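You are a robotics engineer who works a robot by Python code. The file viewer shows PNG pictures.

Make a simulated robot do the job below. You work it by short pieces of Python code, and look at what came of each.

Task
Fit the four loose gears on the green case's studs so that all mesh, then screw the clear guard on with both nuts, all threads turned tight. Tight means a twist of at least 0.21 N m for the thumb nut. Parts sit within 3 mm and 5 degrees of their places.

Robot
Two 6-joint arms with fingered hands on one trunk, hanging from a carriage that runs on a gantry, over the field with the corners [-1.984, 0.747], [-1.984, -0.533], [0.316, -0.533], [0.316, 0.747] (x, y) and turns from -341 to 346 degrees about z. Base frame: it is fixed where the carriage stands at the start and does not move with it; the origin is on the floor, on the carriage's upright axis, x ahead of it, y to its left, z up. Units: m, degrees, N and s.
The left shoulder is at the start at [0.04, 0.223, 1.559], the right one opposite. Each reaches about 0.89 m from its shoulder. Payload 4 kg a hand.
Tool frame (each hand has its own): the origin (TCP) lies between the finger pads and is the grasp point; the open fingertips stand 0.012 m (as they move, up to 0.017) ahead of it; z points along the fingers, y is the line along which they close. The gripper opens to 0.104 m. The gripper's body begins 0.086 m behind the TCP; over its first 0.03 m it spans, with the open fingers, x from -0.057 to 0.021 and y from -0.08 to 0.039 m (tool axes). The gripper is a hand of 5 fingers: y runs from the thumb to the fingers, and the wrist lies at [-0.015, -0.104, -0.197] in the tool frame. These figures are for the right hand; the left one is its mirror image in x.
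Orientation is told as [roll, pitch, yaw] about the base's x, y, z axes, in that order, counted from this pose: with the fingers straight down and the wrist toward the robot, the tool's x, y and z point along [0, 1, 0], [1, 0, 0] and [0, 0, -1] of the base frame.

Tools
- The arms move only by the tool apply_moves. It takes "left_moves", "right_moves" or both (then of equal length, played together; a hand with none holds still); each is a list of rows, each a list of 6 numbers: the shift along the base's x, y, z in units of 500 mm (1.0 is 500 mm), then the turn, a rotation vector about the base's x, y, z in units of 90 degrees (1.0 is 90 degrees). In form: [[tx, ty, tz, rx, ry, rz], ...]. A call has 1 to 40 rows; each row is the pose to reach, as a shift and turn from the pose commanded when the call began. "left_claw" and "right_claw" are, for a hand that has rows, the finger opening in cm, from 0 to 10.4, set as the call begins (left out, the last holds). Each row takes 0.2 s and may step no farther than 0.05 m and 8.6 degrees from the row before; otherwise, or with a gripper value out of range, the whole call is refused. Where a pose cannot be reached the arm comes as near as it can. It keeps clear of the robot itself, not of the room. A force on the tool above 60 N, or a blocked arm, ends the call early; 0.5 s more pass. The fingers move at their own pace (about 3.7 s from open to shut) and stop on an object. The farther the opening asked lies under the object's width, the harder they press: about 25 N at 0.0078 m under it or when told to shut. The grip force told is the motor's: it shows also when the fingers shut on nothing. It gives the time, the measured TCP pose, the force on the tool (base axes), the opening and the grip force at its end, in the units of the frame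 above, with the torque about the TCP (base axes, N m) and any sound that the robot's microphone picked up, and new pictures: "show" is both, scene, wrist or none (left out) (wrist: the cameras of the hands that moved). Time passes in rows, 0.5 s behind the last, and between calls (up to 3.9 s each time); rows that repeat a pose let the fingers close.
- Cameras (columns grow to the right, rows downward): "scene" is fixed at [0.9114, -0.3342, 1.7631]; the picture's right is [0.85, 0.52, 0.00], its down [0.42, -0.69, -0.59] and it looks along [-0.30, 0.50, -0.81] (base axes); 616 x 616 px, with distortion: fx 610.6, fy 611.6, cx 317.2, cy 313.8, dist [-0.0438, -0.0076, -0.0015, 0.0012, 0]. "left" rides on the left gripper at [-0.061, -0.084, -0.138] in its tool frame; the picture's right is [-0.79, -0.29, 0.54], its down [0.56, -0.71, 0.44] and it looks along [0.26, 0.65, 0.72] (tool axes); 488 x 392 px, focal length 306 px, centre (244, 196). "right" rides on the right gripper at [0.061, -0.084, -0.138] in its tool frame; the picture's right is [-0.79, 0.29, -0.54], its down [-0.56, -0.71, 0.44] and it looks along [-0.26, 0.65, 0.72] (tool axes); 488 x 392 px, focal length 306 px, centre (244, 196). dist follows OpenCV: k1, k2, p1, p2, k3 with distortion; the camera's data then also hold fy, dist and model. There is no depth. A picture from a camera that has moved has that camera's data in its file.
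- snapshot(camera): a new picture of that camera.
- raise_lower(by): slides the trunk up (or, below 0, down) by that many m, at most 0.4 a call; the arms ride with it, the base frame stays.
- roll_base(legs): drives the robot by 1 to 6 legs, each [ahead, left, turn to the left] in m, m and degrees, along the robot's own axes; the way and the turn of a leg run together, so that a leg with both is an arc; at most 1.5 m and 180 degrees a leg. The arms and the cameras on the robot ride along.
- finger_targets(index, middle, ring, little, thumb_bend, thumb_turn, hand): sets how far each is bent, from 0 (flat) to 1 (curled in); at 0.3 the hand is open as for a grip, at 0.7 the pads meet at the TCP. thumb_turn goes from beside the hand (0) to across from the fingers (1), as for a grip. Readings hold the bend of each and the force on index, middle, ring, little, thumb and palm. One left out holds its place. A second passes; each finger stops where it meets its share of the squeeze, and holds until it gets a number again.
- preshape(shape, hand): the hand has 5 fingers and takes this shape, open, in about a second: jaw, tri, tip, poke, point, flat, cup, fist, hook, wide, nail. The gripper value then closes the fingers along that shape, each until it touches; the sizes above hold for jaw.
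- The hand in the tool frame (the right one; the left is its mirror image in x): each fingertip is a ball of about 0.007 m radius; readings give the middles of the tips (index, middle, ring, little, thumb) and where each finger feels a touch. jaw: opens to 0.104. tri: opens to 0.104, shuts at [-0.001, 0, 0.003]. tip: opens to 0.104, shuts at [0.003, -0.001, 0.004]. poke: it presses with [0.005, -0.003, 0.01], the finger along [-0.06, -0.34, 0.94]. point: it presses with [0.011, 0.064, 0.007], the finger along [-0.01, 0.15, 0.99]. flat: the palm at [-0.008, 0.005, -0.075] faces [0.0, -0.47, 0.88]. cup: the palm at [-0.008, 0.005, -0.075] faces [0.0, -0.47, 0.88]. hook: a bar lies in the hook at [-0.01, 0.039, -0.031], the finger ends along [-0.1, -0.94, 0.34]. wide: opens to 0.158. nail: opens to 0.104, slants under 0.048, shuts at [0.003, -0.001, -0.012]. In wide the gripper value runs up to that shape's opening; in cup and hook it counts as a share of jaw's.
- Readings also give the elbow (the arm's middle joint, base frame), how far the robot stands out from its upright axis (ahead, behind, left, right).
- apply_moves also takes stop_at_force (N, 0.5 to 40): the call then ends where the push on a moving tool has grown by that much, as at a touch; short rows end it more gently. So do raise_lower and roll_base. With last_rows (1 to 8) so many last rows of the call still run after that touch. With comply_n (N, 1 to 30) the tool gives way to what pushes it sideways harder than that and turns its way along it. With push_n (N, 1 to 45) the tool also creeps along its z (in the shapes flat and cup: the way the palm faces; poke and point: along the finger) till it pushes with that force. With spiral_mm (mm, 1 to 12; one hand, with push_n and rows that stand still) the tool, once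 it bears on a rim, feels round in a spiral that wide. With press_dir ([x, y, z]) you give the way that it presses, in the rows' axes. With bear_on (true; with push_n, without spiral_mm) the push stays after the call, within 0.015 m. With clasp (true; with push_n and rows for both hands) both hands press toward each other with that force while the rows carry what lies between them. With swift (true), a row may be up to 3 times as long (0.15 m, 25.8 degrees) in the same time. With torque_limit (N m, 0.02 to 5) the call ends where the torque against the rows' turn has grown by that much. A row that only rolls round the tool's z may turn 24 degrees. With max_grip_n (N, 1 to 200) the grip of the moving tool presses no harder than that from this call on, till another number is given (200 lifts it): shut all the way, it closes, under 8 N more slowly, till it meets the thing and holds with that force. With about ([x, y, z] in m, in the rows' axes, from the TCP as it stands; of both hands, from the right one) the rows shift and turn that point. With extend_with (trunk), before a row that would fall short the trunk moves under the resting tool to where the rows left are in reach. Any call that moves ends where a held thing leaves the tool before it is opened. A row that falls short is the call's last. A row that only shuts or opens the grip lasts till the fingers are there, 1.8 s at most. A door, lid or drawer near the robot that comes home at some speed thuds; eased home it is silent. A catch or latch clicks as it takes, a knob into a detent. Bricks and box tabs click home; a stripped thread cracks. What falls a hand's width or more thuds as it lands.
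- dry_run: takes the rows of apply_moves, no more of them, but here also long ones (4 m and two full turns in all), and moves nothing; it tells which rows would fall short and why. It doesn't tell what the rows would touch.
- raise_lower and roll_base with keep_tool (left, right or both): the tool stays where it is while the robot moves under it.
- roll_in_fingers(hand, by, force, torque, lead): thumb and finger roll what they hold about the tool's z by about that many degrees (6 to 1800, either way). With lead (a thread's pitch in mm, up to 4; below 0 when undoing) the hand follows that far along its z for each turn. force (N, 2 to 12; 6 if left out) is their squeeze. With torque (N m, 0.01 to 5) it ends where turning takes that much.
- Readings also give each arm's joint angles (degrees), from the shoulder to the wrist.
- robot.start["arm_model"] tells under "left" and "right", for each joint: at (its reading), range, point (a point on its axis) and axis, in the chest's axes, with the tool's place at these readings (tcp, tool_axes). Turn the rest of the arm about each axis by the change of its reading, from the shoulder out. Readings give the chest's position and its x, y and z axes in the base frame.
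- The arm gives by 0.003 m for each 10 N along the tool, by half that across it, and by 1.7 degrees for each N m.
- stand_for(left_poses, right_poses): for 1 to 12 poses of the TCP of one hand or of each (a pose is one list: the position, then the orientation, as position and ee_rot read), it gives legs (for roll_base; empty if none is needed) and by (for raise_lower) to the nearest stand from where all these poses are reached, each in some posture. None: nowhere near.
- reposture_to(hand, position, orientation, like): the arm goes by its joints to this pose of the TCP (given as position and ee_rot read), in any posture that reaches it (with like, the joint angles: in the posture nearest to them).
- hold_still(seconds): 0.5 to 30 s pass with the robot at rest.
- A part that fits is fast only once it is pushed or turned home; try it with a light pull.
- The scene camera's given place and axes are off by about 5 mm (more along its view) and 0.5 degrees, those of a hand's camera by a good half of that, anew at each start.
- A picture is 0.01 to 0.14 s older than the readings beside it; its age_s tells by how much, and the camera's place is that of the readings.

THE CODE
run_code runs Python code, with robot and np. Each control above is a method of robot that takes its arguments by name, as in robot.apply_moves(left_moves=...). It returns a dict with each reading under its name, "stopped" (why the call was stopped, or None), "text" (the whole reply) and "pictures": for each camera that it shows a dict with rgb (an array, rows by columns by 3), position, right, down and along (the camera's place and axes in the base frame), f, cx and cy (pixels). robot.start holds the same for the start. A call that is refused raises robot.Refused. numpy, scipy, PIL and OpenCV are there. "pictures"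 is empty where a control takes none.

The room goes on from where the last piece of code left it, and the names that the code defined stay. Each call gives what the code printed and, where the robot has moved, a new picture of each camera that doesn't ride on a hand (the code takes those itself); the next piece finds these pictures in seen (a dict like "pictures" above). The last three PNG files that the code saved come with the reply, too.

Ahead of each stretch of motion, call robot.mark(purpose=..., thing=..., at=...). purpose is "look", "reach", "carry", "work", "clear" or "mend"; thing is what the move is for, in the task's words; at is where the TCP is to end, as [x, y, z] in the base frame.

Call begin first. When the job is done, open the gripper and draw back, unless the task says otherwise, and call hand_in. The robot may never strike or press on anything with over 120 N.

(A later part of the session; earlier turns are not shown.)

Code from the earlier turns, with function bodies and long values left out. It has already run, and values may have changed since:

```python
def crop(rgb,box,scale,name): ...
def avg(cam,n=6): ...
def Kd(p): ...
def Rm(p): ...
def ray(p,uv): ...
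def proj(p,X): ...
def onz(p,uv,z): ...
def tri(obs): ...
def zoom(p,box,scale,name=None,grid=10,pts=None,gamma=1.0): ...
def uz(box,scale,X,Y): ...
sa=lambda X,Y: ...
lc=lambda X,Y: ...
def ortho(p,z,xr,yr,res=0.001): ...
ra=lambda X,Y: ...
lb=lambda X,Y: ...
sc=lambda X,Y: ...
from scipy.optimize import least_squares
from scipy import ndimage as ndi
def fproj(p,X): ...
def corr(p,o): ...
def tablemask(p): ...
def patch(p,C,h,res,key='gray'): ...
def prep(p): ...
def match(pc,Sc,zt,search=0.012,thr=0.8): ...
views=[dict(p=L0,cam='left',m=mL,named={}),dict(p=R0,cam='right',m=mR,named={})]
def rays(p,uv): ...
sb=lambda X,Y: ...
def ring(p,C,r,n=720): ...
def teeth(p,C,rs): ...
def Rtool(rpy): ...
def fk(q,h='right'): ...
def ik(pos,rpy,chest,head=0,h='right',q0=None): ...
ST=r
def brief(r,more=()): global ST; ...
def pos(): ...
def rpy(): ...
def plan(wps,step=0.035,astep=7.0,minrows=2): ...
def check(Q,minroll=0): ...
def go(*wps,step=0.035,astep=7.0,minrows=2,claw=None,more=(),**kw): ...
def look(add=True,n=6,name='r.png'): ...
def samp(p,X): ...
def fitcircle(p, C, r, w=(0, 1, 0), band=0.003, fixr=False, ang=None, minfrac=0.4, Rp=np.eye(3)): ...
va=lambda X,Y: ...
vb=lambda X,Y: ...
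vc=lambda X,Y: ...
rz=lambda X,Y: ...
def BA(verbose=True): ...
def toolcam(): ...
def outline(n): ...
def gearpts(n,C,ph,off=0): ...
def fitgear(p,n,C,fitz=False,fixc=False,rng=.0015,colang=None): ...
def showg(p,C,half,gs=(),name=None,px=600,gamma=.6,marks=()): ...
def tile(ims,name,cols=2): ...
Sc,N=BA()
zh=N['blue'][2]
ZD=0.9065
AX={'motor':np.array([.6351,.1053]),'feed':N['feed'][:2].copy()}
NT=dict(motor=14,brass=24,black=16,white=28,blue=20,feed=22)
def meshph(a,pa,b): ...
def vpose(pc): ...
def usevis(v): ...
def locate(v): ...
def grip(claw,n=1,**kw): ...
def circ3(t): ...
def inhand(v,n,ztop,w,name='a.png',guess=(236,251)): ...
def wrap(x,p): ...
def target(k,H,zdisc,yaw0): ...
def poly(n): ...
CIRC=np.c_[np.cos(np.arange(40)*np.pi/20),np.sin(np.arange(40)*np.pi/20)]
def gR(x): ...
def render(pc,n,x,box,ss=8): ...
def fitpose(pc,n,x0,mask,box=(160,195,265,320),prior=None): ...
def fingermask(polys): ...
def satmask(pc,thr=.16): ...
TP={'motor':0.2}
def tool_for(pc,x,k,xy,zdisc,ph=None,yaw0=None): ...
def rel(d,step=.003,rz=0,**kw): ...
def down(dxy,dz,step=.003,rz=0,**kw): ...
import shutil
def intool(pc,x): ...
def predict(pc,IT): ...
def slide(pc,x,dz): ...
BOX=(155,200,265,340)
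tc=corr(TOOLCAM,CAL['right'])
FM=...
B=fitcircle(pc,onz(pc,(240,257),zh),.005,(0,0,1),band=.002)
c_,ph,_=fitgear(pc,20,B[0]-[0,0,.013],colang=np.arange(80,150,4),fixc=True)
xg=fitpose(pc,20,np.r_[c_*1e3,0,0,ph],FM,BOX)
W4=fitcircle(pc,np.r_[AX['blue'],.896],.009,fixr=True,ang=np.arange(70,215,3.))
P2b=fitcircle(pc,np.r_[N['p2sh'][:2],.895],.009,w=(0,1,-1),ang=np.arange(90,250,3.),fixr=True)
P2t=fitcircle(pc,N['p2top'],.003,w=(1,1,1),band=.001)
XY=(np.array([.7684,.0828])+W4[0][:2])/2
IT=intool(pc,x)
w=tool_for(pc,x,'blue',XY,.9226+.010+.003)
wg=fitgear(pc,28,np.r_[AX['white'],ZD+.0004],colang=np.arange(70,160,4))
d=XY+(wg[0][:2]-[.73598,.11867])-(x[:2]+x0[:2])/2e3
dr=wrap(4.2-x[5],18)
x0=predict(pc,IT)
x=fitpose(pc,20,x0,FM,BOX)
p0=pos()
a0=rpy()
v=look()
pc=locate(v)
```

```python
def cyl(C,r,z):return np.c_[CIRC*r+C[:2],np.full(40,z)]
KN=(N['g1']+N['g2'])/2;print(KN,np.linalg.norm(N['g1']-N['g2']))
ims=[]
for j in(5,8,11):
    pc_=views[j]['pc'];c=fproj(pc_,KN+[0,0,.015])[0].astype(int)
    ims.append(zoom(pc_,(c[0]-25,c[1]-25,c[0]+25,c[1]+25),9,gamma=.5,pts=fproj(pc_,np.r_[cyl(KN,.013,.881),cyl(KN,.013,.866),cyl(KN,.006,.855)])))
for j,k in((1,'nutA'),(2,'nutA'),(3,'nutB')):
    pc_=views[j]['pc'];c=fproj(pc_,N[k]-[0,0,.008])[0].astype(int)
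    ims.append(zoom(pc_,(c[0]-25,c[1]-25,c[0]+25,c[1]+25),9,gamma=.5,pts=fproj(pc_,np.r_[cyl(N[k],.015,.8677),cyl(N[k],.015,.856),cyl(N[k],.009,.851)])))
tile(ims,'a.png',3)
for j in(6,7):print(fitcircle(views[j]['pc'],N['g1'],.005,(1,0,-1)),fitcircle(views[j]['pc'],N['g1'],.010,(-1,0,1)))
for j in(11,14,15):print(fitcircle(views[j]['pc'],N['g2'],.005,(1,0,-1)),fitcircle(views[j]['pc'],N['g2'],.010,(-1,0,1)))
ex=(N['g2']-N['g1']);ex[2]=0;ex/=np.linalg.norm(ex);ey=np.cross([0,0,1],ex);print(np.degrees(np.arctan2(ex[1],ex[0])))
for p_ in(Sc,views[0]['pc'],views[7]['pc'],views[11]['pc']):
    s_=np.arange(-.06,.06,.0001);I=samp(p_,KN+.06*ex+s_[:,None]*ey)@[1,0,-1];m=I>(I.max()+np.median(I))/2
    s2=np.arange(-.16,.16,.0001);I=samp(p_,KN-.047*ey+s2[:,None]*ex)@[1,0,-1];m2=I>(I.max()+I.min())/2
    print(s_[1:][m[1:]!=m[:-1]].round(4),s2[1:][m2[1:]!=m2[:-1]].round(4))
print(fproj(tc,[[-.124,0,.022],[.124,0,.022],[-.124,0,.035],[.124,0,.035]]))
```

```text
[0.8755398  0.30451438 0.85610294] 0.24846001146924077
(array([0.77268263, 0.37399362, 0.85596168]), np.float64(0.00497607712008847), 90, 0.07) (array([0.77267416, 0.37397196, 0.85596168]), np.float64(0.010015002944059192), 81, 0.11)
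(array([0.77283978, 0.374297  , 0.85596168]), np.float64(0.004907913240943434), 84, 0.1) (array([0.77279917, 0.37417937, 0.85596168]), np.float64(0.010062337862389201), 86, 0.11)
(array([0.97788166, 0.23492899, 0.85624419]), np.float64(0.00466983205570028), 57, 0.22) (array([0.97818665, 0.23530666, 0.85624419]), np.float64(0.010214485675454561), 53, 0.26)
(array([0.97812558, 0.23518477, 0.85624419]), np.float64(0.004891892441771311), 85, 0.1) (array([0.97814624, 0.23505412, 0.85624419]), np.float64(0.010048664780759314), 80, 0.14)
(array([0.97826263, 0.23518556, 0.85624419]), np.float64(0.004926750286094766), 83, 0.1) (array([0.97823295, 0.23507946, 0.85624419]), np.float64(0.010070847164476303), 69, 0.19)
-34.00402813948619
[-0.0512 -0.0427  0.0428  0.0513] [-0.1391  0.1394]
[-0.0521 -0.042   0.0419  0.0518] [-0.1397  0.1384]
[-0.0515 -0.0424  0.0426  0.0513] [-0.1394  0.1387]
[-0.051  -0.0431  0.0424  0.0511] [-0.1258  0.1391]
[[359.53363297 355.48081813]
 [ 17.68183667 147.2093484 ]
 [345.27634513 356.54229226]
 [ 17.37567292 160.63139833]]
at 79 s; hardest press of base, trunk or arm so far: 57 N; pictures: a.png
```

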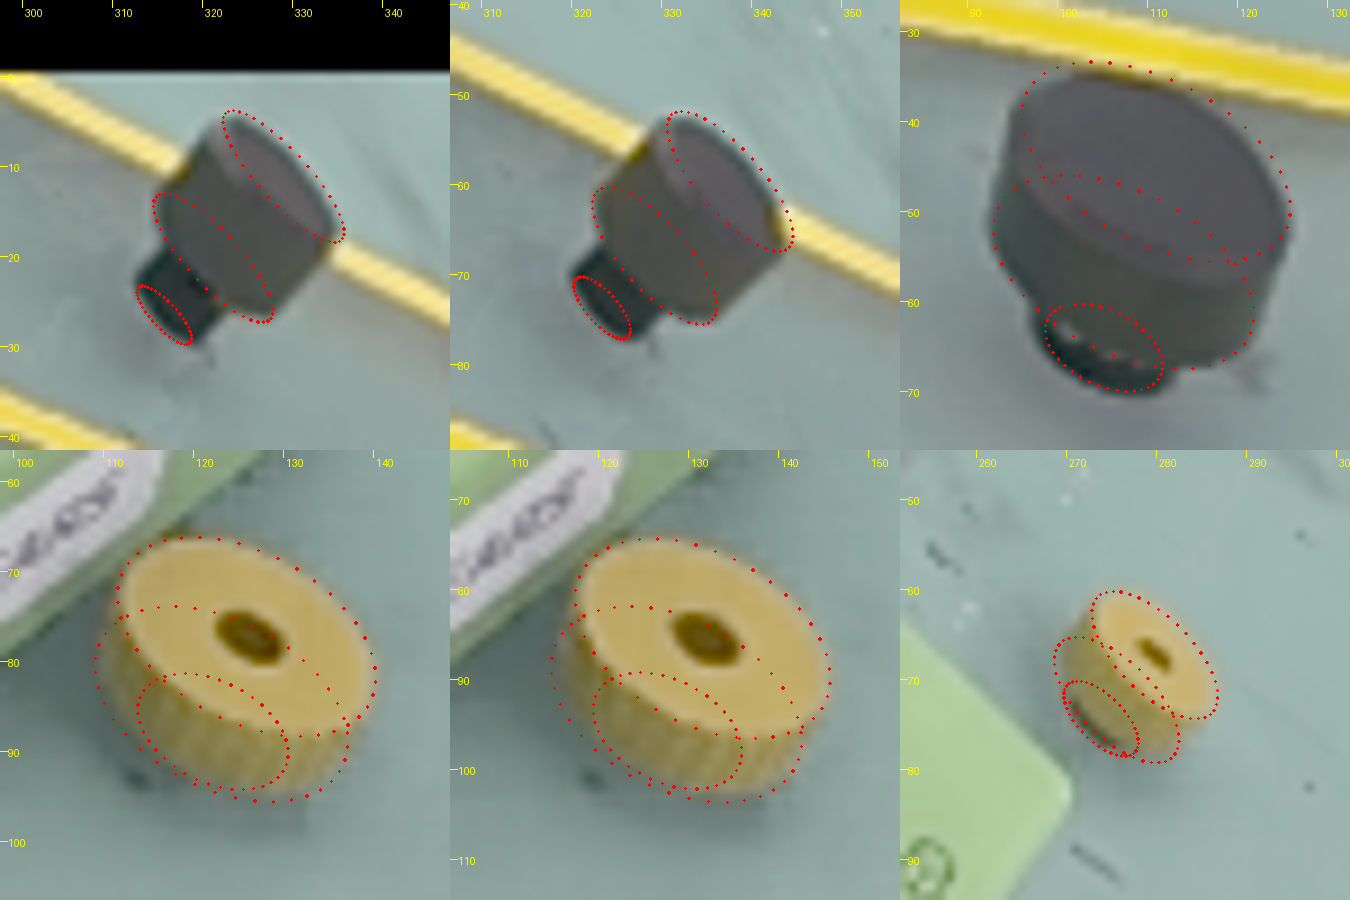

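```python
KN=np.array([.8755,.3046,.8561])
HUBK=np.array([-.0012,.0005,0])
g=np.r_[KN[:2],.8755]-Rtool([0,0,56])@HUBK
robot.mark(purpose='reach',thing='clear guard',at=g.tolist())
r=robot.roll_base(legs=[[0.215,-0.015,0]],keep_tool='right');brief(r);print(r['robot x, y, heading'],r['chest position'])
def check(Q,minroll=-5):
    q=ST['right_joint angles'];ch=np.array(ST['chest position']);hd=ST['robot x, y, heading'][2];qs=[]
    for w in Q:
        q,e,_=ik(w[:3],w[3:],ch,hd,q0=q);qs.append(q)
        assert e<1 and q[1]>minroll,('bad posture',w,q,e)
    return np.array(qs)
wp=[[.82,.18,.975,30],[g[0]-.004,g[1]-.012,.93,54],[g[0],g[1],.898,56]]
rows,Q=plan(wp,.032);print(check(Q).min(0).round(0),robot.dry_run(right_moves=rows)['text'])
go(*wp,step=.032,claw=4.0)
v=look();pc=locate(v)
B=fitcircle(pc,np.r_[KN[:2],.880],.013,(0,1,0),ang=np.arange(-10,100,3.),fixr=True);print(B)
print(fitcircle(pc,N['g1'],.010,(-1,0,1)),fitcircle(pc,N['g2'],.010,(-1,0,1)))
```

```text
t 83.6 stop: None position [0.7666, 0.0919, 0.9772]; ee_rot [-0.3, 0.2, -7.1]; ft_force [-0.5, -0.7, 0.6]; ft_torque [-0.02, 0.02, 0.0]; opening 0.032; grip_force 0.0; finger forces [0.0, 0.0, 0.0, 0.0, 0.1, 0.0]; joint angles [-4.0, 20.7, 0.0, 113.3, 11.4, -72.5, 16.2]; 
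   >> hardest press of base, trunk or arm so far: 57 N
[0.3011, 0.4563, 0.5] [0.3026, 0.4566, 1.4185]
[ -3.  -3.   0.  73.  13. -83. -56.] every row is in reach
right fingertips at the last pose, as now bent (base frame): [[0.881, 0.328, 0.893], [0.896, 0.318, 0.893], [0.893, 0.284, 0.953], [0.904, 0.273, 0.959], [0.862, 0.284, 0.894]]
t 86.9 stop: None position [0.8755, 0.3051, 0.8973]; ee_rot [0.1, -0.1, 55.9]; ft_force [-0.2, -0.8, 0.0]; ft_torque [0.03, -0.03, 0.02]; opening 0.0385; grip_force 0.1; finger forces [0.0, 0.0, 0.1, 0.0, 0.1, 0.1]; joint angles [24.1, -2.7, 0.0, 73.0, 27.9, -75.6, -56.4]; 
   >> right joints allow a turn about the tool's z of: [40.0, -50.0]
   >> hardest press of base, trunk or arm so far: 57 N
view 16 matches 25
visual tcp [0.8764 0.3073 0.8949] [ 0.12  0.12 55.94] read [0.8755 0.3051 0.8973] [ 0.1 -0.1 55.9]
(array([0.87473206, 0.30472379, 0.88      ]), 0.013, 27, 0.21)
(array([0.77292569, 0.37376615, 0.85596168]), np.float64(0.009983008094502673), 66, 0.02) (array([0.97797247, 0.23497094, 0.85624419]), np.float64(0.010025647565467786), 90, 0.05)
at 87 s; hardest press of base, trunk or arm so far: 57 N; pictures: scene, r.png
```

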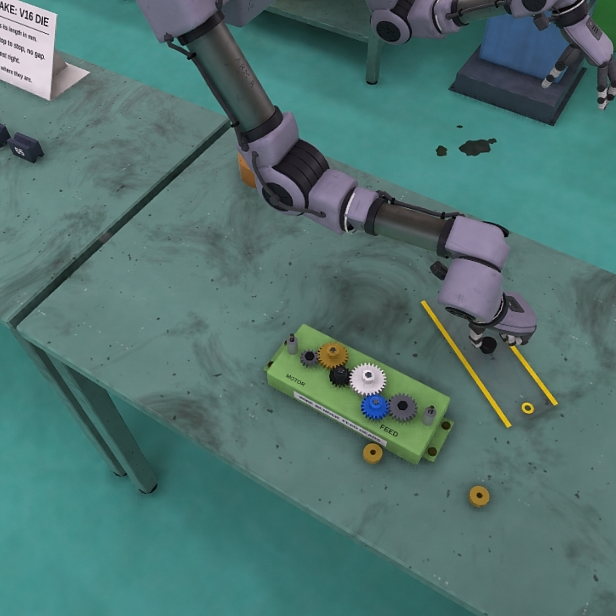

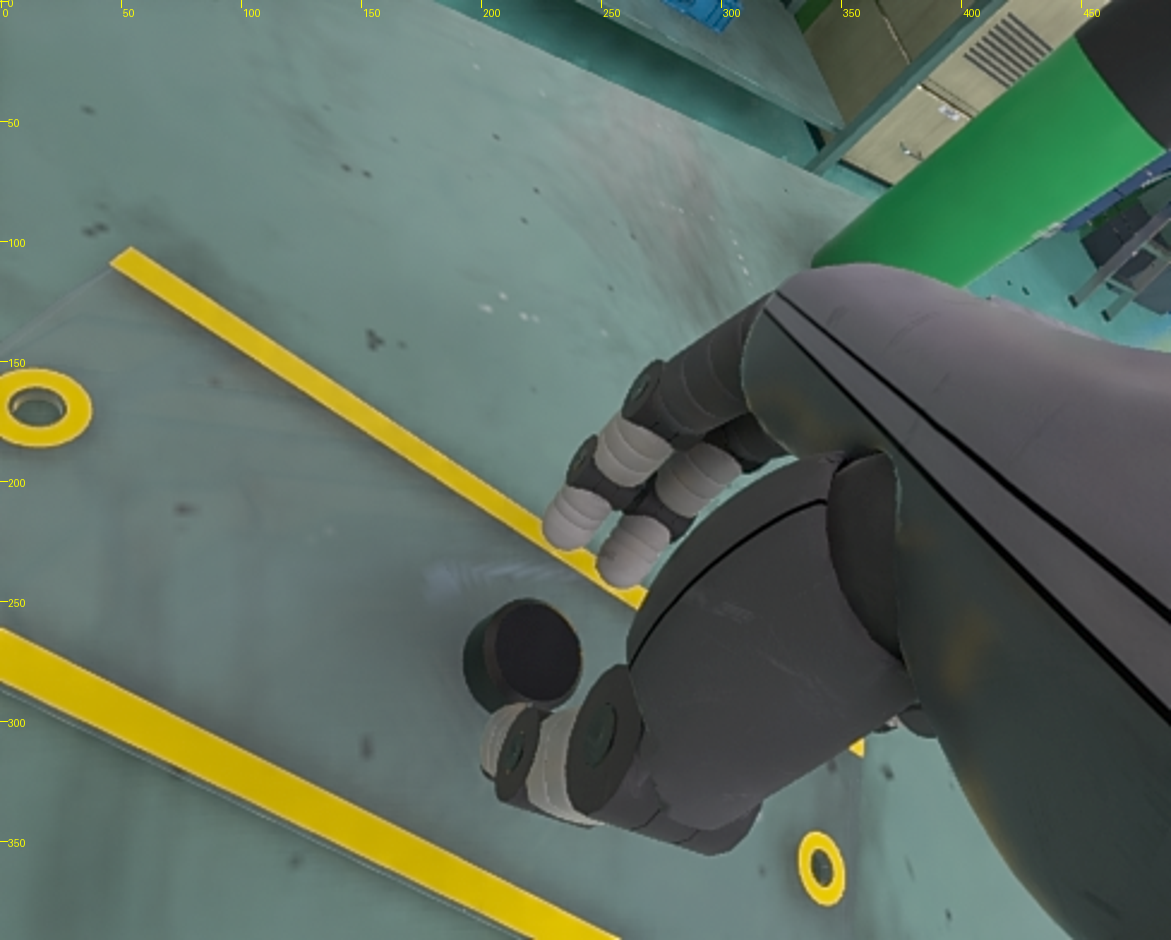

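```python
GP=[];GN=[]
for s_ in(-1,1):
    for r_,sg in((.005,-1),(.010,1)):
        for c in CIRC:GP.append([s_*.1242+r_*c[0],r_*c[1],0]);GN.append([sg*c[0],sg*c[1],0])
    for y_,sg in((.043,-1),(.051,1)):
        for x_ in np.arange(-.135,.136,.006):GP.append([x_,s_*y_,0]);GN.append([0,s_*sg,0])
GP=np.array(GP);GN=np.array(GN,float)
def fitguard(pc,x0,name='a.png'):
    x=np.array(x0,float);Y=(pc['rgbf']@[1,0,-1.]);Hh,Ww=Y.shape
    for band in(9,4,2.5,2):
        R=gR(x);U=fproj(pc,GP@R.T+x[:3]*1e-3);Tg=np.cross([0,0,1],GN);T_=fproj(pc,(GP+Tg*.0005)@R.T+x[:3]*1e-3)-U;D=fproj(pc,(GP+GN*.0005)@R.T+x[:3]*1e-3)-U
        Nn=np.c_[-T_[:,1],T_[:,0]];Nn/=np.linalg.norm(Nn,axis=1,keepdims=True);Nn*=np.sign((Nn*D).sum(1))[:,None]
        s_=np.arange(-band,band+.01,.1);Q=U[:,None]+Nn[:,None]*s_[None,:,None]
        I=ndi.map_coordinates(Y,[Q[...,1],Q[...,0]],order=1,mode='nearest');g_=-ndi.gaussian_filter1d(I,7,axis=1,order=1,mode='nearest')*10
        k=g_.argmax(1);ok=(g_.max(1)>18)&(k>2)&(k<len(s_)-3)&(U[:,0]>2)&(U[:,0]<Ww-3)&(U[:,1]>2)&(U[:,1]<Hh-3)
        E=U+Nn*s_[k][:,None]
        f=lambda x:((fproj(pc,GP[ok]@gR(x).T+x[:3]*1e-3)-E[ok])*Nn[ok]).sum(1)
        s=least_squares(f,x,loss='cauchy',f_scale=band/6);x=s.x
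    R=gR(x);print('guard',x.round(2).tolist(),'n',ok.sum(),'med',np.median(abs(s.fun)).round(2),'holes',(x[:3]-R[:,0]*124.2).round(1),(x[:3]+R[:,0]*124.2).round(1))
    if name:zoom(pc,(0,0,Ww,Hh),2.4,name,grid=50,gamma=.75,pts=fproj(pc,GP@R.T+x[:3]*1e-3))
    return x
xG=fitguard(pc,np.r_[KN*1e3,0,0,-34],None)
g=np.r_[xG[:2]*1e-3,.8752]-Rtool([0,0,56])@HUBK
go([*g,56],step=.008)
grip(0,n=4,max_grip_n=16)
v=look(add=False,name=None);pc=locate(v);vg=v
xG=fitguard(pc,xG);IT=intool(pc,xG);print(IT[0],circ3(v['p']['tips'][[0,1,4]]))
```

```text
guard [875.82, 304.34, 855.69, 0.27, -0.11, -34.04] n 248 med 0.1 holes [772.9 373.9 855.8] [978.7 234.8 855.5]
t 88.0 stop: None position [0.8729, 0.3037, 0.8788]; ee_rot [0.1, -0.1, 55.9]; ft_force [-0.1, -0.5, -0.9]; ft_torque [0.0, 0.03, 0.02]; opening 0.0385; grip_force 0.0; finger forces [0.1, 0.0, 0.0, 0.0, 0.0, 0.0]; joint angles [23.8, -2.2, 0.0, 70.0, 28.9, -72.8, -58.1]; 
   >> right joints allow a turn about the tool's z of: [50.0, -40.0]
   >> hardest press of base, trunk or arm so far: 57 N
t 90.0 stop: None position [0.8729, 0.3042, 0.879]; ee_rot [0.0, -0.1, 55.9]; ft_force [-0.9, 0.2, 1.0]; ft_torque [-0.01, -0.03, 0.0]; opening 0.0208; grip_force 11.4; finger forces [4.5, 5.7, 0.0, 0.0, 10.0, 0.0]; joint angles [23.8, -2.2, 0.0, 70.1, 28.9, -72.7, -58.1]; fingertips [[0.0073, 0.0175, 0.0039], [-0.0098, 0.0189, 0.0044], [-0.0273, -0.0058, -0.0633], [-0.042, -0.0082, -0.0678], [-0.0005, -0.0164, 0.0031]]; 
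   >> left_mean force: [-0.04, 0.01, 0.15]
   >> right_mean force: [-0.18, 0.2, 0.33]
   >> right joints allow a turn about the tool's z of: [50.0, -40.0]
   >> hardest press of base, trunk or arm so far: 57 N
view - matches 28
visual tcp [0.8733 0.3049 0.8768] [ 0.09 -0.14 55.99] read [0.8729 0.3042 0.879 ] [ 0.  -0.1 55.9]
guard [875.21, 302.99, 855.91, 0.21, -0.04, -34.11] n 243 med 0.11 holes [772.4 372.6 856.1] [978.  233.3 855.7]
[-0.00265159 -0.0005952   0.02089325] (array([-0.00258234,  0.00192647]), np.float64(0.018444389534862143))
at 90 s; hardest press of base, trunk or arm so far: 57 N; pictures: scene, a.png
```

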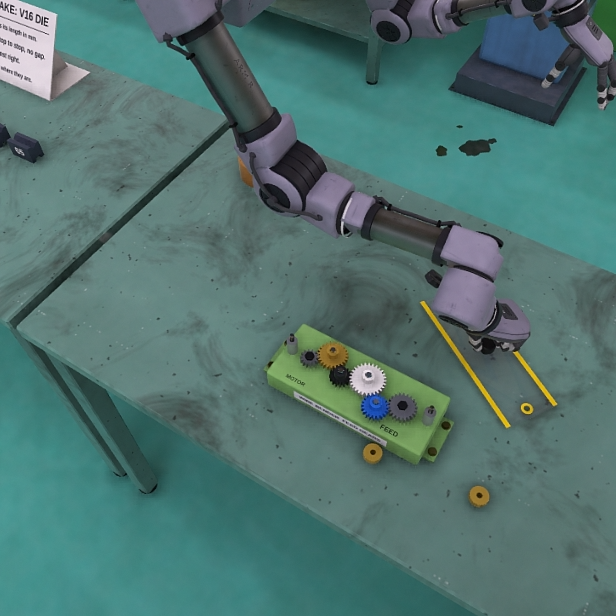

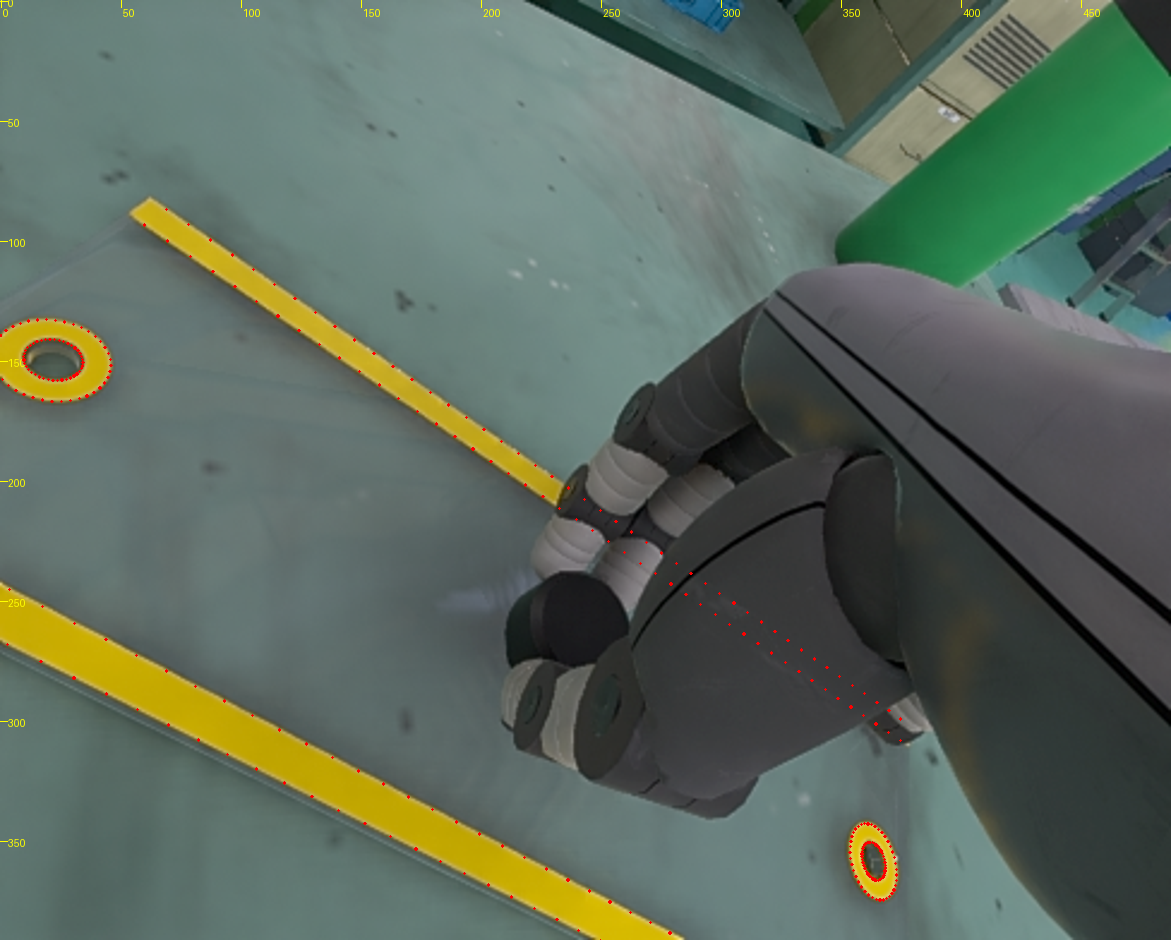

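```python
P1=np.array([.5997,.1080]);P2=np.array([.8484,.1080]);PM=(P1+P2)/2
robot.mark(purpose='carry',thing='clear guard',at=[PM[0],PM[1],.951])
p0=pos()
go([p0[0],p0[1],.90,56],[.862,.288,.96,59],[.835,.255,.99,65],step=.02,more=('fingertips',))
v=look(add=False,name=None);pc=locate(v)
x0=predict(pc,IT);print(x0.round(2).tolist());xG=fitguard(pc,x0)
```

```text
t 92.3 stop: None position [0.8342, 0.2529, 0.9877]; ee_rot [-0.1, -0.1, 65.2]; ft_force [0.4, 0.2, -2.1]; ft_torque [-0.02, -0.03, -0.02]; opening 0.0205; grip_force 15.9; finger forces [6.4, 7.1, 0.0, 0.1, 13.4, 0.1]; joint angles [20.6, 6.3, 0.0, 95.2, 39.4, -96.0, -54.5]; fingertips [[0.0073, 0.0175, 0.0039], [-0.0098, 0.0189, 0.0044], [-0.027, -0.0054, -0.0662], [-0.0432, -0.0064, -0.0704], [0.0011, -0.0173, 0.0034]]; 
   >> right joints allow a turn about the tool's z of: [70.0, -40.0]
   >> hardest press of base, trunk or arm so far: 57 N
view - matches 41
visual tcp [0.8342 0.2548 0.9882] [-0.29 -0.19 65.25] read [0.8342 0.2529 0.9877] [-0.1 -0.1 65.2]
[836.44, 253.17, 967.3, 0.1, -0.38, -24.85]
guard [835.91, 252.88, 967.18, -0.8, 0.74, -25.71] n 245 med 0.11 holes [724.  306.8 967.9] [947.8 199.  966.5]
at 92 s; hardest press of base, trunk or arm so far: 57 N; pictures: scene, a.png
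```

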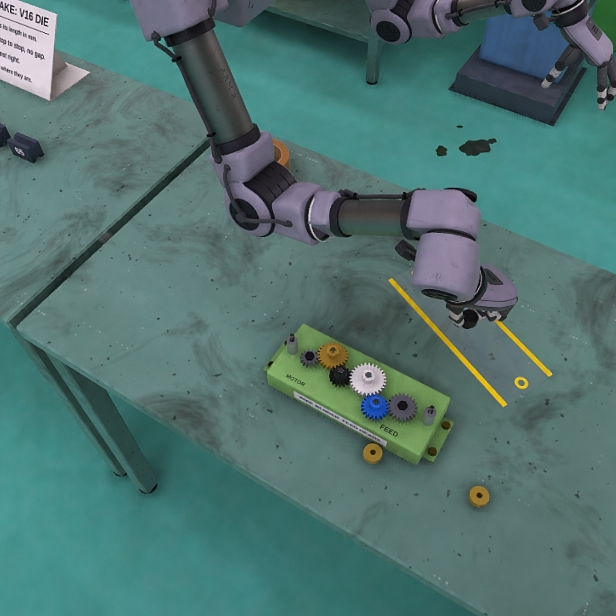

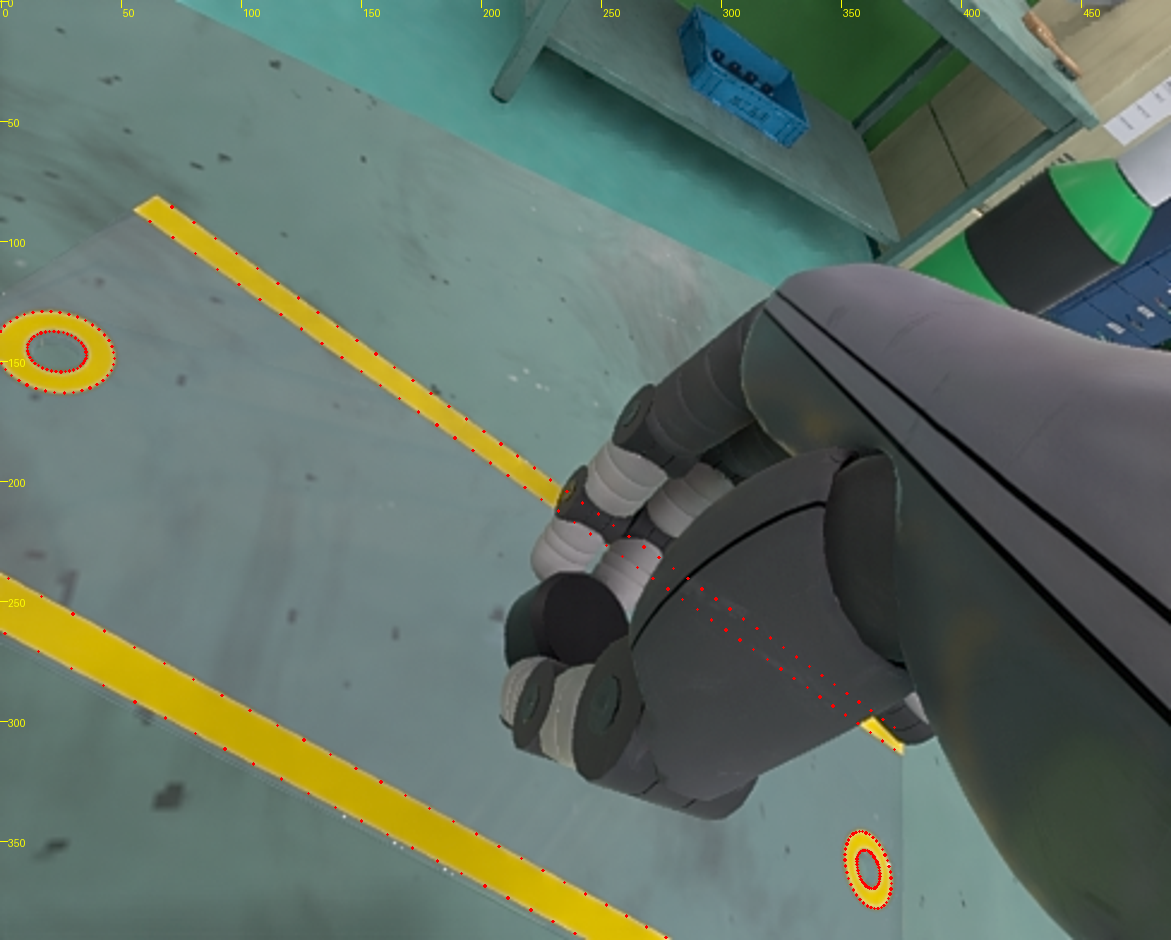

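```python
NT['guard']=1;TP['guard']=0.0
IT=intool(pc,xG)
w=tool_for(pc,xG,'guard',PM,.954);print(w)
wp=[[.745,.135,.989,86],w]
rows,Q=plan(wp,.025);print(check(Q)[-1].round(0),robot.dry_run(right_moves=rows)['text'])
go(*wp,step=.025,astep=5)
v=look(add=False,name=None);pc=locate(v)
x0=predict(pc,IT);print(x0.round(2).tolist());xG=fitguard(pc,x0)
def showposts(pc,name='b.png'):
    ims=[]
    for P in(P1,P2):
        c=fproj(pc,np.r_[P,.93])[0].astype(int);h=40 if P is P1 else 30
        ims.append(zoom(pc,(c[0]-h,c[1]-h,c[0]+h,c[1]+h),660/(2*h),gamma=.7,pts=fproj(pc,np.r_[cyl(P,.009,.9256),cyl(P,.009,.895),cyl(P,.003,.941)[::2]])))
    tile(ims,name)
showposts(pc)
```

```text
[ 0.72151997  0.10859003  0.97499674 -0.63082863 -1.23308035 90.96626938]
[  8.  36.   0.  99.  76. -99. -76.] every row is in reach
right fingertips at the last pose, as now bent (base frame): [[0.715, 0.123, 0.973], [0.732, 0.125, 0.973], [0.749, 0.1, 1.043], [0.765, 0.098, 1.047], [0.721, 0.089, 0.974]]
t 94.7 stop: None position [0.723, 0.1065, 0.977]; ee_rot [-0.5, -1.1, 90.6]; ft_force [-0.5, 0.2, -2.0]; ft_torque [-0.01, 0.04, -0.04]; opening 0.0205; grip_force 15.9; finger forces [6.3, 7.2, 0.0, 0.0, 13.5, 0.1]; joint angles [7.7, 37.1, 0.0, 99.6, 76.5, -97.9, -76.0]; 
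   >> right joints allow a turn about the tool's z of: [200.0, -20.0]
   >> hardest press of base, trunk or arm so far: 57 N
view - matches 90
visual tcp [0.7216 0.109  0.9768] [-0.44 -1.06 90.68] read [0.723  0.1065 0.977 ] [-0.5 -1.1 90.6]
[724.1, 108.38, 955.75, -0.17, 0.19, -0.28]
guard [724.05, 108.36, 955.73, -0.2, 0.3, -0.32] n 245 med 0.12 holes [599.8 109.1 956.4] [848.2 107.7 955.1]
at 95 s; hardest press of base, trunk or arm so far: 57 N; pictures: scene, a.png, b.png
```

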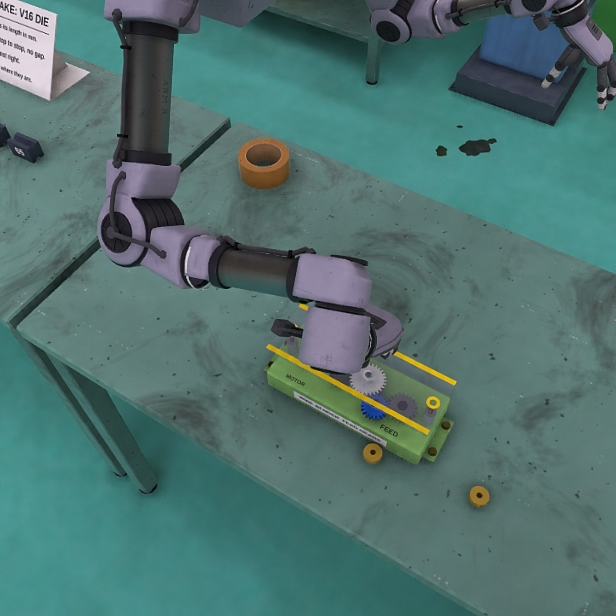

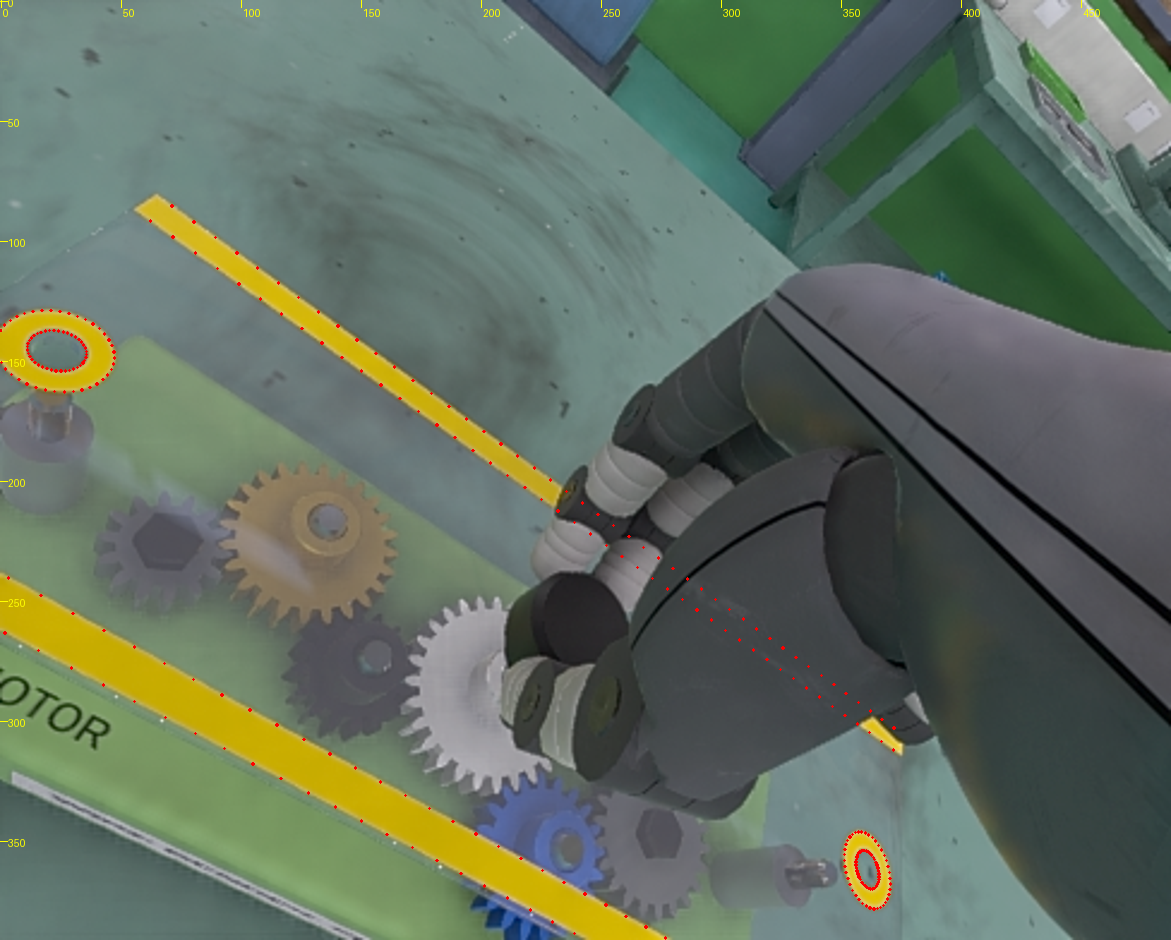

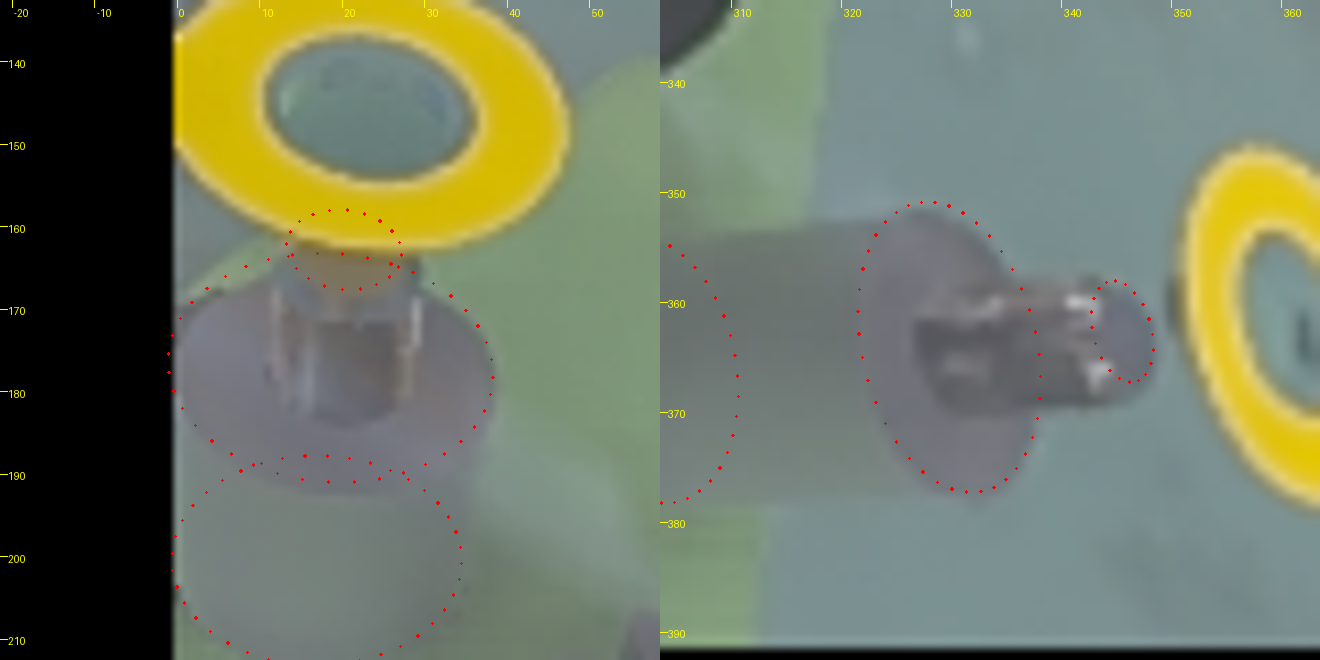

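```python
IT=intool(pc,xG)
down([.0001,-.0007],.029,rz=0.3,stop_at_force=4)
v=look(add=False,name=None);pc=locate(v)
x0=predict(pc,IT);print(x0.round(2).tolist());xG=fitguard(pc,x0);showposts(pc)
```

```text
t 96.4 stop: stopped in row 6 (right hand): the force on the tool changed by as much as was asked; the commanded pose now lies on the row's line, as far along as the tool got position [0.7226, 0.1058, 0.9672]; ee_rot [-0.5, -1.0, 91.1]; ft_force [0.4, -0.3, -1.8]; ft_torque [-0.05, -0.02, -0.04]; opening 0.0212; grip_force 15.7; finger forces [6.6, 8.4, 0.0, 0.0, 15.1, 0.0]; joint angles [7.8, 36.2, 0.0, 98.0, 75.5, -98.1, -77.9]; fingertips [[0.0069, 0.0158, 0.0025], [-0.0108, 0.0197, 0.0032], [-0.027, -0.0054, -0.0662], [-0.0432, -0.0064, -0.0704], [-0.0004, -0.017, 0.003]]; 
   >> right joints allow a turn about the tool's z of: [200.0, -20.0]
   >> hardest press of base, trunk or arm so far: 57 N
   >> stopped in row 6 (right hand): the force on the tool changed by as much as was asked; the commanded pose now lies on the row's line, as far along as the tool got
view - matches 89
visual tcp [0.7213 0.1078 0.967 ] [-0.39 -1.03 91.13] read [0.7226 0.1058 0.9672] [-0.5 -1.  91.1]
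[723.69, 107.12, 946.01, -0.24, 0.34, 0.13]
guard [724.26, 107.27, 946.34, 0.96, 0.03, 1.82] n 239 med 0.11 holes [600.1 103.3 946.3] [848.4 111.2 946.3]
at 96 s; hardest press of base, trunk or arm so far: 57 N; pictures: scene, a.png, b.png
```

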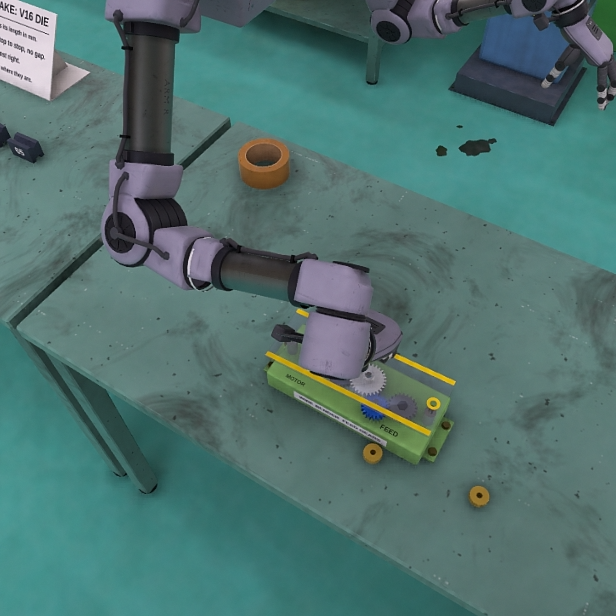

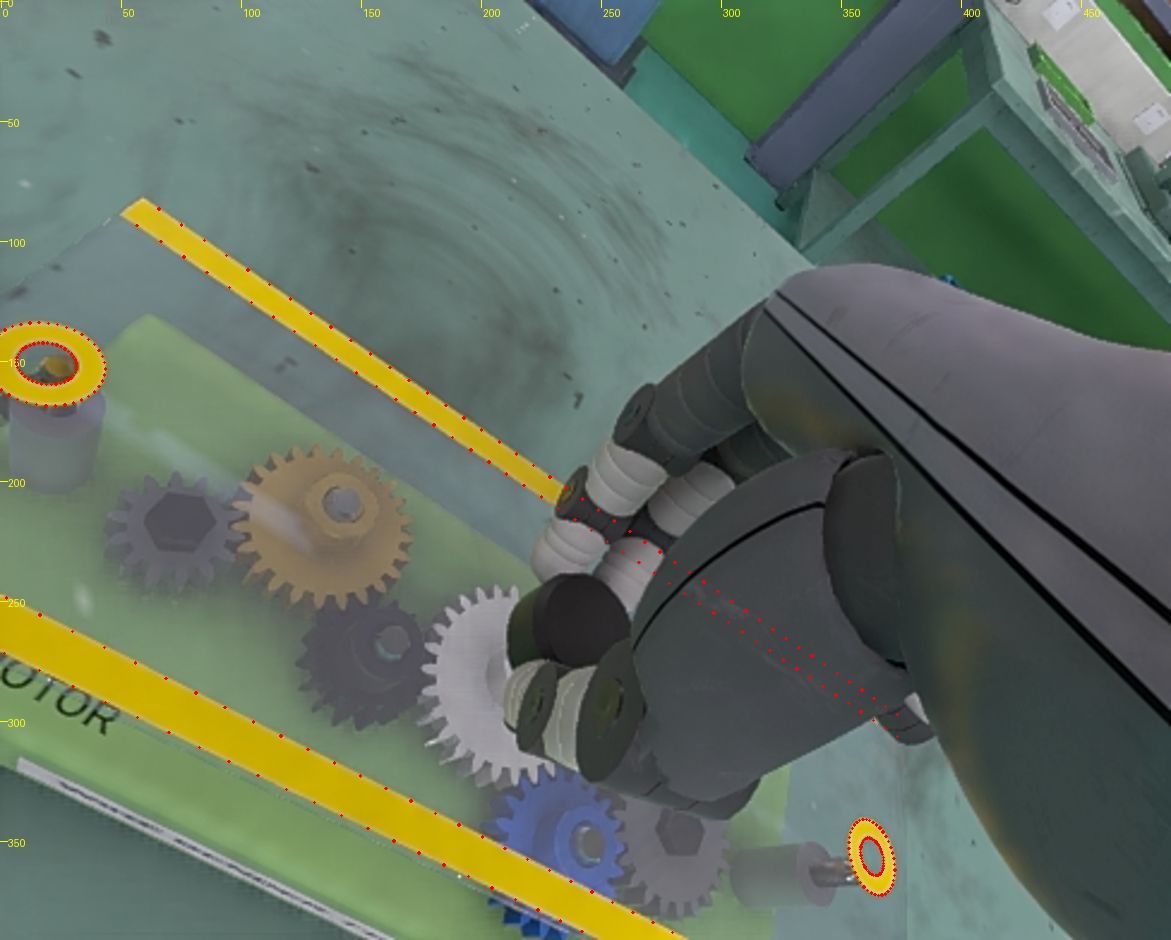

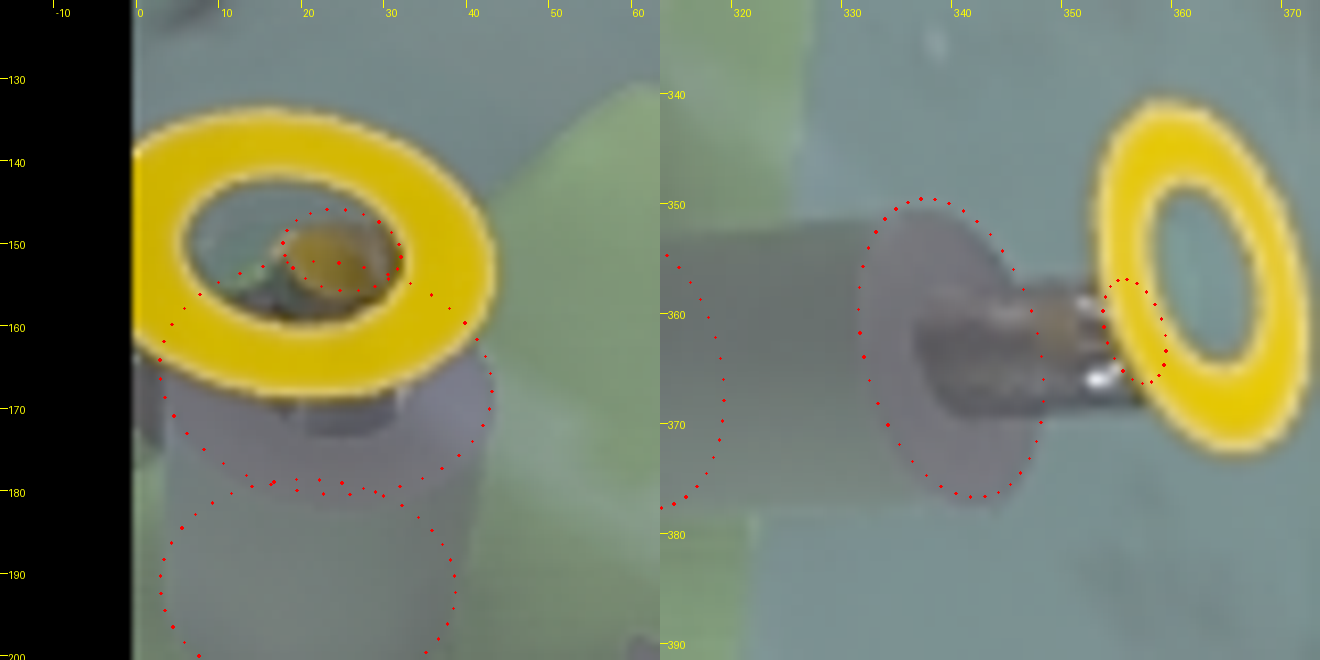

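```python
IT=intool(pc,xG)
rel([-.0002,.0002,.0003],rz=-1.8)
v=look(add=False,name=None);pc=locate(v)
x0=predict(pc,IT);print(x0.round(2).tolist());xG=fitguard(pc,x0,None);showposts(pc)
```

```text
t 96.8 stop: None position [0.722, 0.1048, 0.9681]; ee_rot [-0.4, -1.0, 89.7]; ft_force [0.3, -0.2, -2.5]; ft_torque [0.01, 0.01, -0.01]; opening 0.0212; grip_force 16.2; finger forces [6.6, 8.2, 0.0, 0.0, 14.9, 0.1]; joint angles [7.4, 36.5, 0.0, 98.5, 75.5, -96.9, -76.5]; fingertips [[0.0069, 0.0158, 0.0025], [-0.0108, 0.0197, 0.0032], [-0.027, -0.0054, -0.0662], [-0.0432, -0.0064, -0.0704], [-0.0004, -0.017, 0.003]]; 
   >> right joints allow a turn about the tool's z of: [200.0, -20.0]
   >> hardest press of base, trunk or arm so far: 57 N
view - matches 90
visual tcp [0.7221 0.1089 0.9676] [-0.35 -0.98 89.78] read [0.722  0.1048 0.9681] [-0.4 -1.  89.7]
[725.07, 108.28, 946.86, 0.91, 0.05, 0.47]
guard [725.08, 108.27, 946.9, 0.86, 0.19, 0.53] n 238 med 0.1 holes [600.9 107.1 947.3] [849.3 109.4 946.5]
at 97 s; hardest press of base, trunk or arm so far: 57 N; pictures: scene, b.png
```

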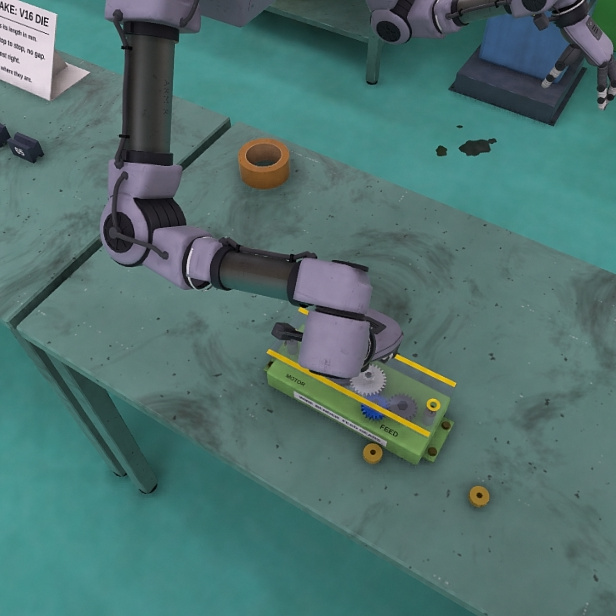

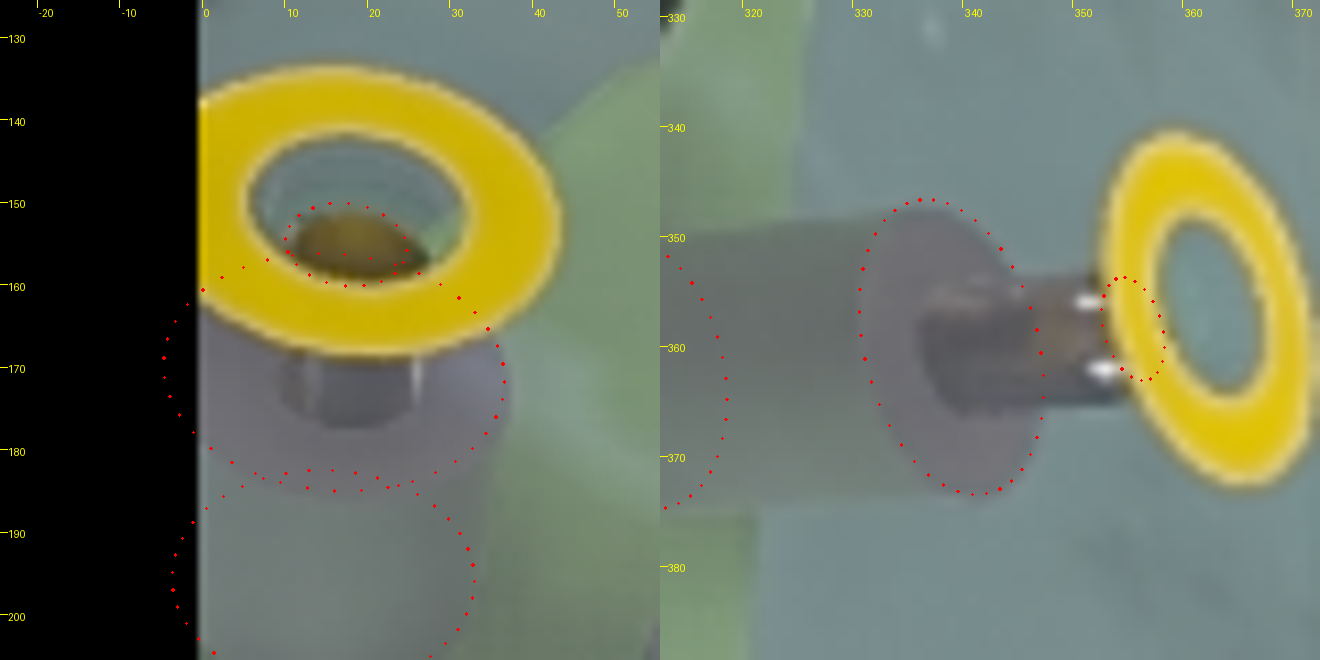

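```python
IT=intool(pc,xG)
rows=[[-.0006/.5,-.0006/.5,-dz/.5,0,0,-.5/90] for dz in(0.0002,.001,.0025,.0045,.007,.010,.013,.016,.018,.020)]
r=robot.apply_moves(right_moves=rows,stop_at_force=4);brief(r,('fingertips',))
v=look(add=False,name=None);pc=locate(v)
x0=predict(pc,IT);print(x0.round(2).tolist());xG=fitguard(pc,x0);showposts(pc)
```

```text
t 99.5 stop: stopped in row 10 (right hand): the force on the tool changed by as much as was asked; the commanded pose now lies on the row's line, as far along as the tool got position [0.7224, 0.105, 0.9526]; ee_rot [-0.4, -1.0, 89.0]; ft_force [0.3, 0.1, -0.5]; ft_torque [-0.03, 0.02, 0.06]; opening 0.0214; grip_force 16.3; finger forces [7.0, 8.3, 0.0, 0.0, 14.6, 0.0]; joint angles [7.1, 35.1, 0.0, 96.4, 73.7, -96.0, -78.4]; fingertips [[0.0069, 0.0158, 0.0025], [-0.0108, 0.0197, 0.0032], [-0.027, -0.0054, -0.0662], [-0.0432, -0.0064, -0.0704], [-0.0004, -0.017, 0.003]]; 
   >> right joints allow a turn about the tool's z of: [200.0, -20.0]
   >> hardest press of base, trunk or arm so far: 57 N
   >> stopped in row 10 (right hand): the force on the tool changed by as much as was asked; the commanded pose now lies on the row's line, as far along as the tool got
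view - matches 80
visual tcp [0.7215 0.108  0.9511] [-0.33 -0.98 89.18] read [0.7224 0.105  0.9526] [-0.4 -1.  89. ]
[724.48, 107.36, 930.49, 0.86, 0.2, -0.07]
guard [724.28, 107.36, 930.52, 0.98, 0.03, -0.04] n 209 med 0.1 holes [600.1 107.4 930.6] [848.5 107.3 930.5]
at 99 s; hardest press of base, trunk or arm so far: 57 N; pictures: scene, a.png, b.png
```

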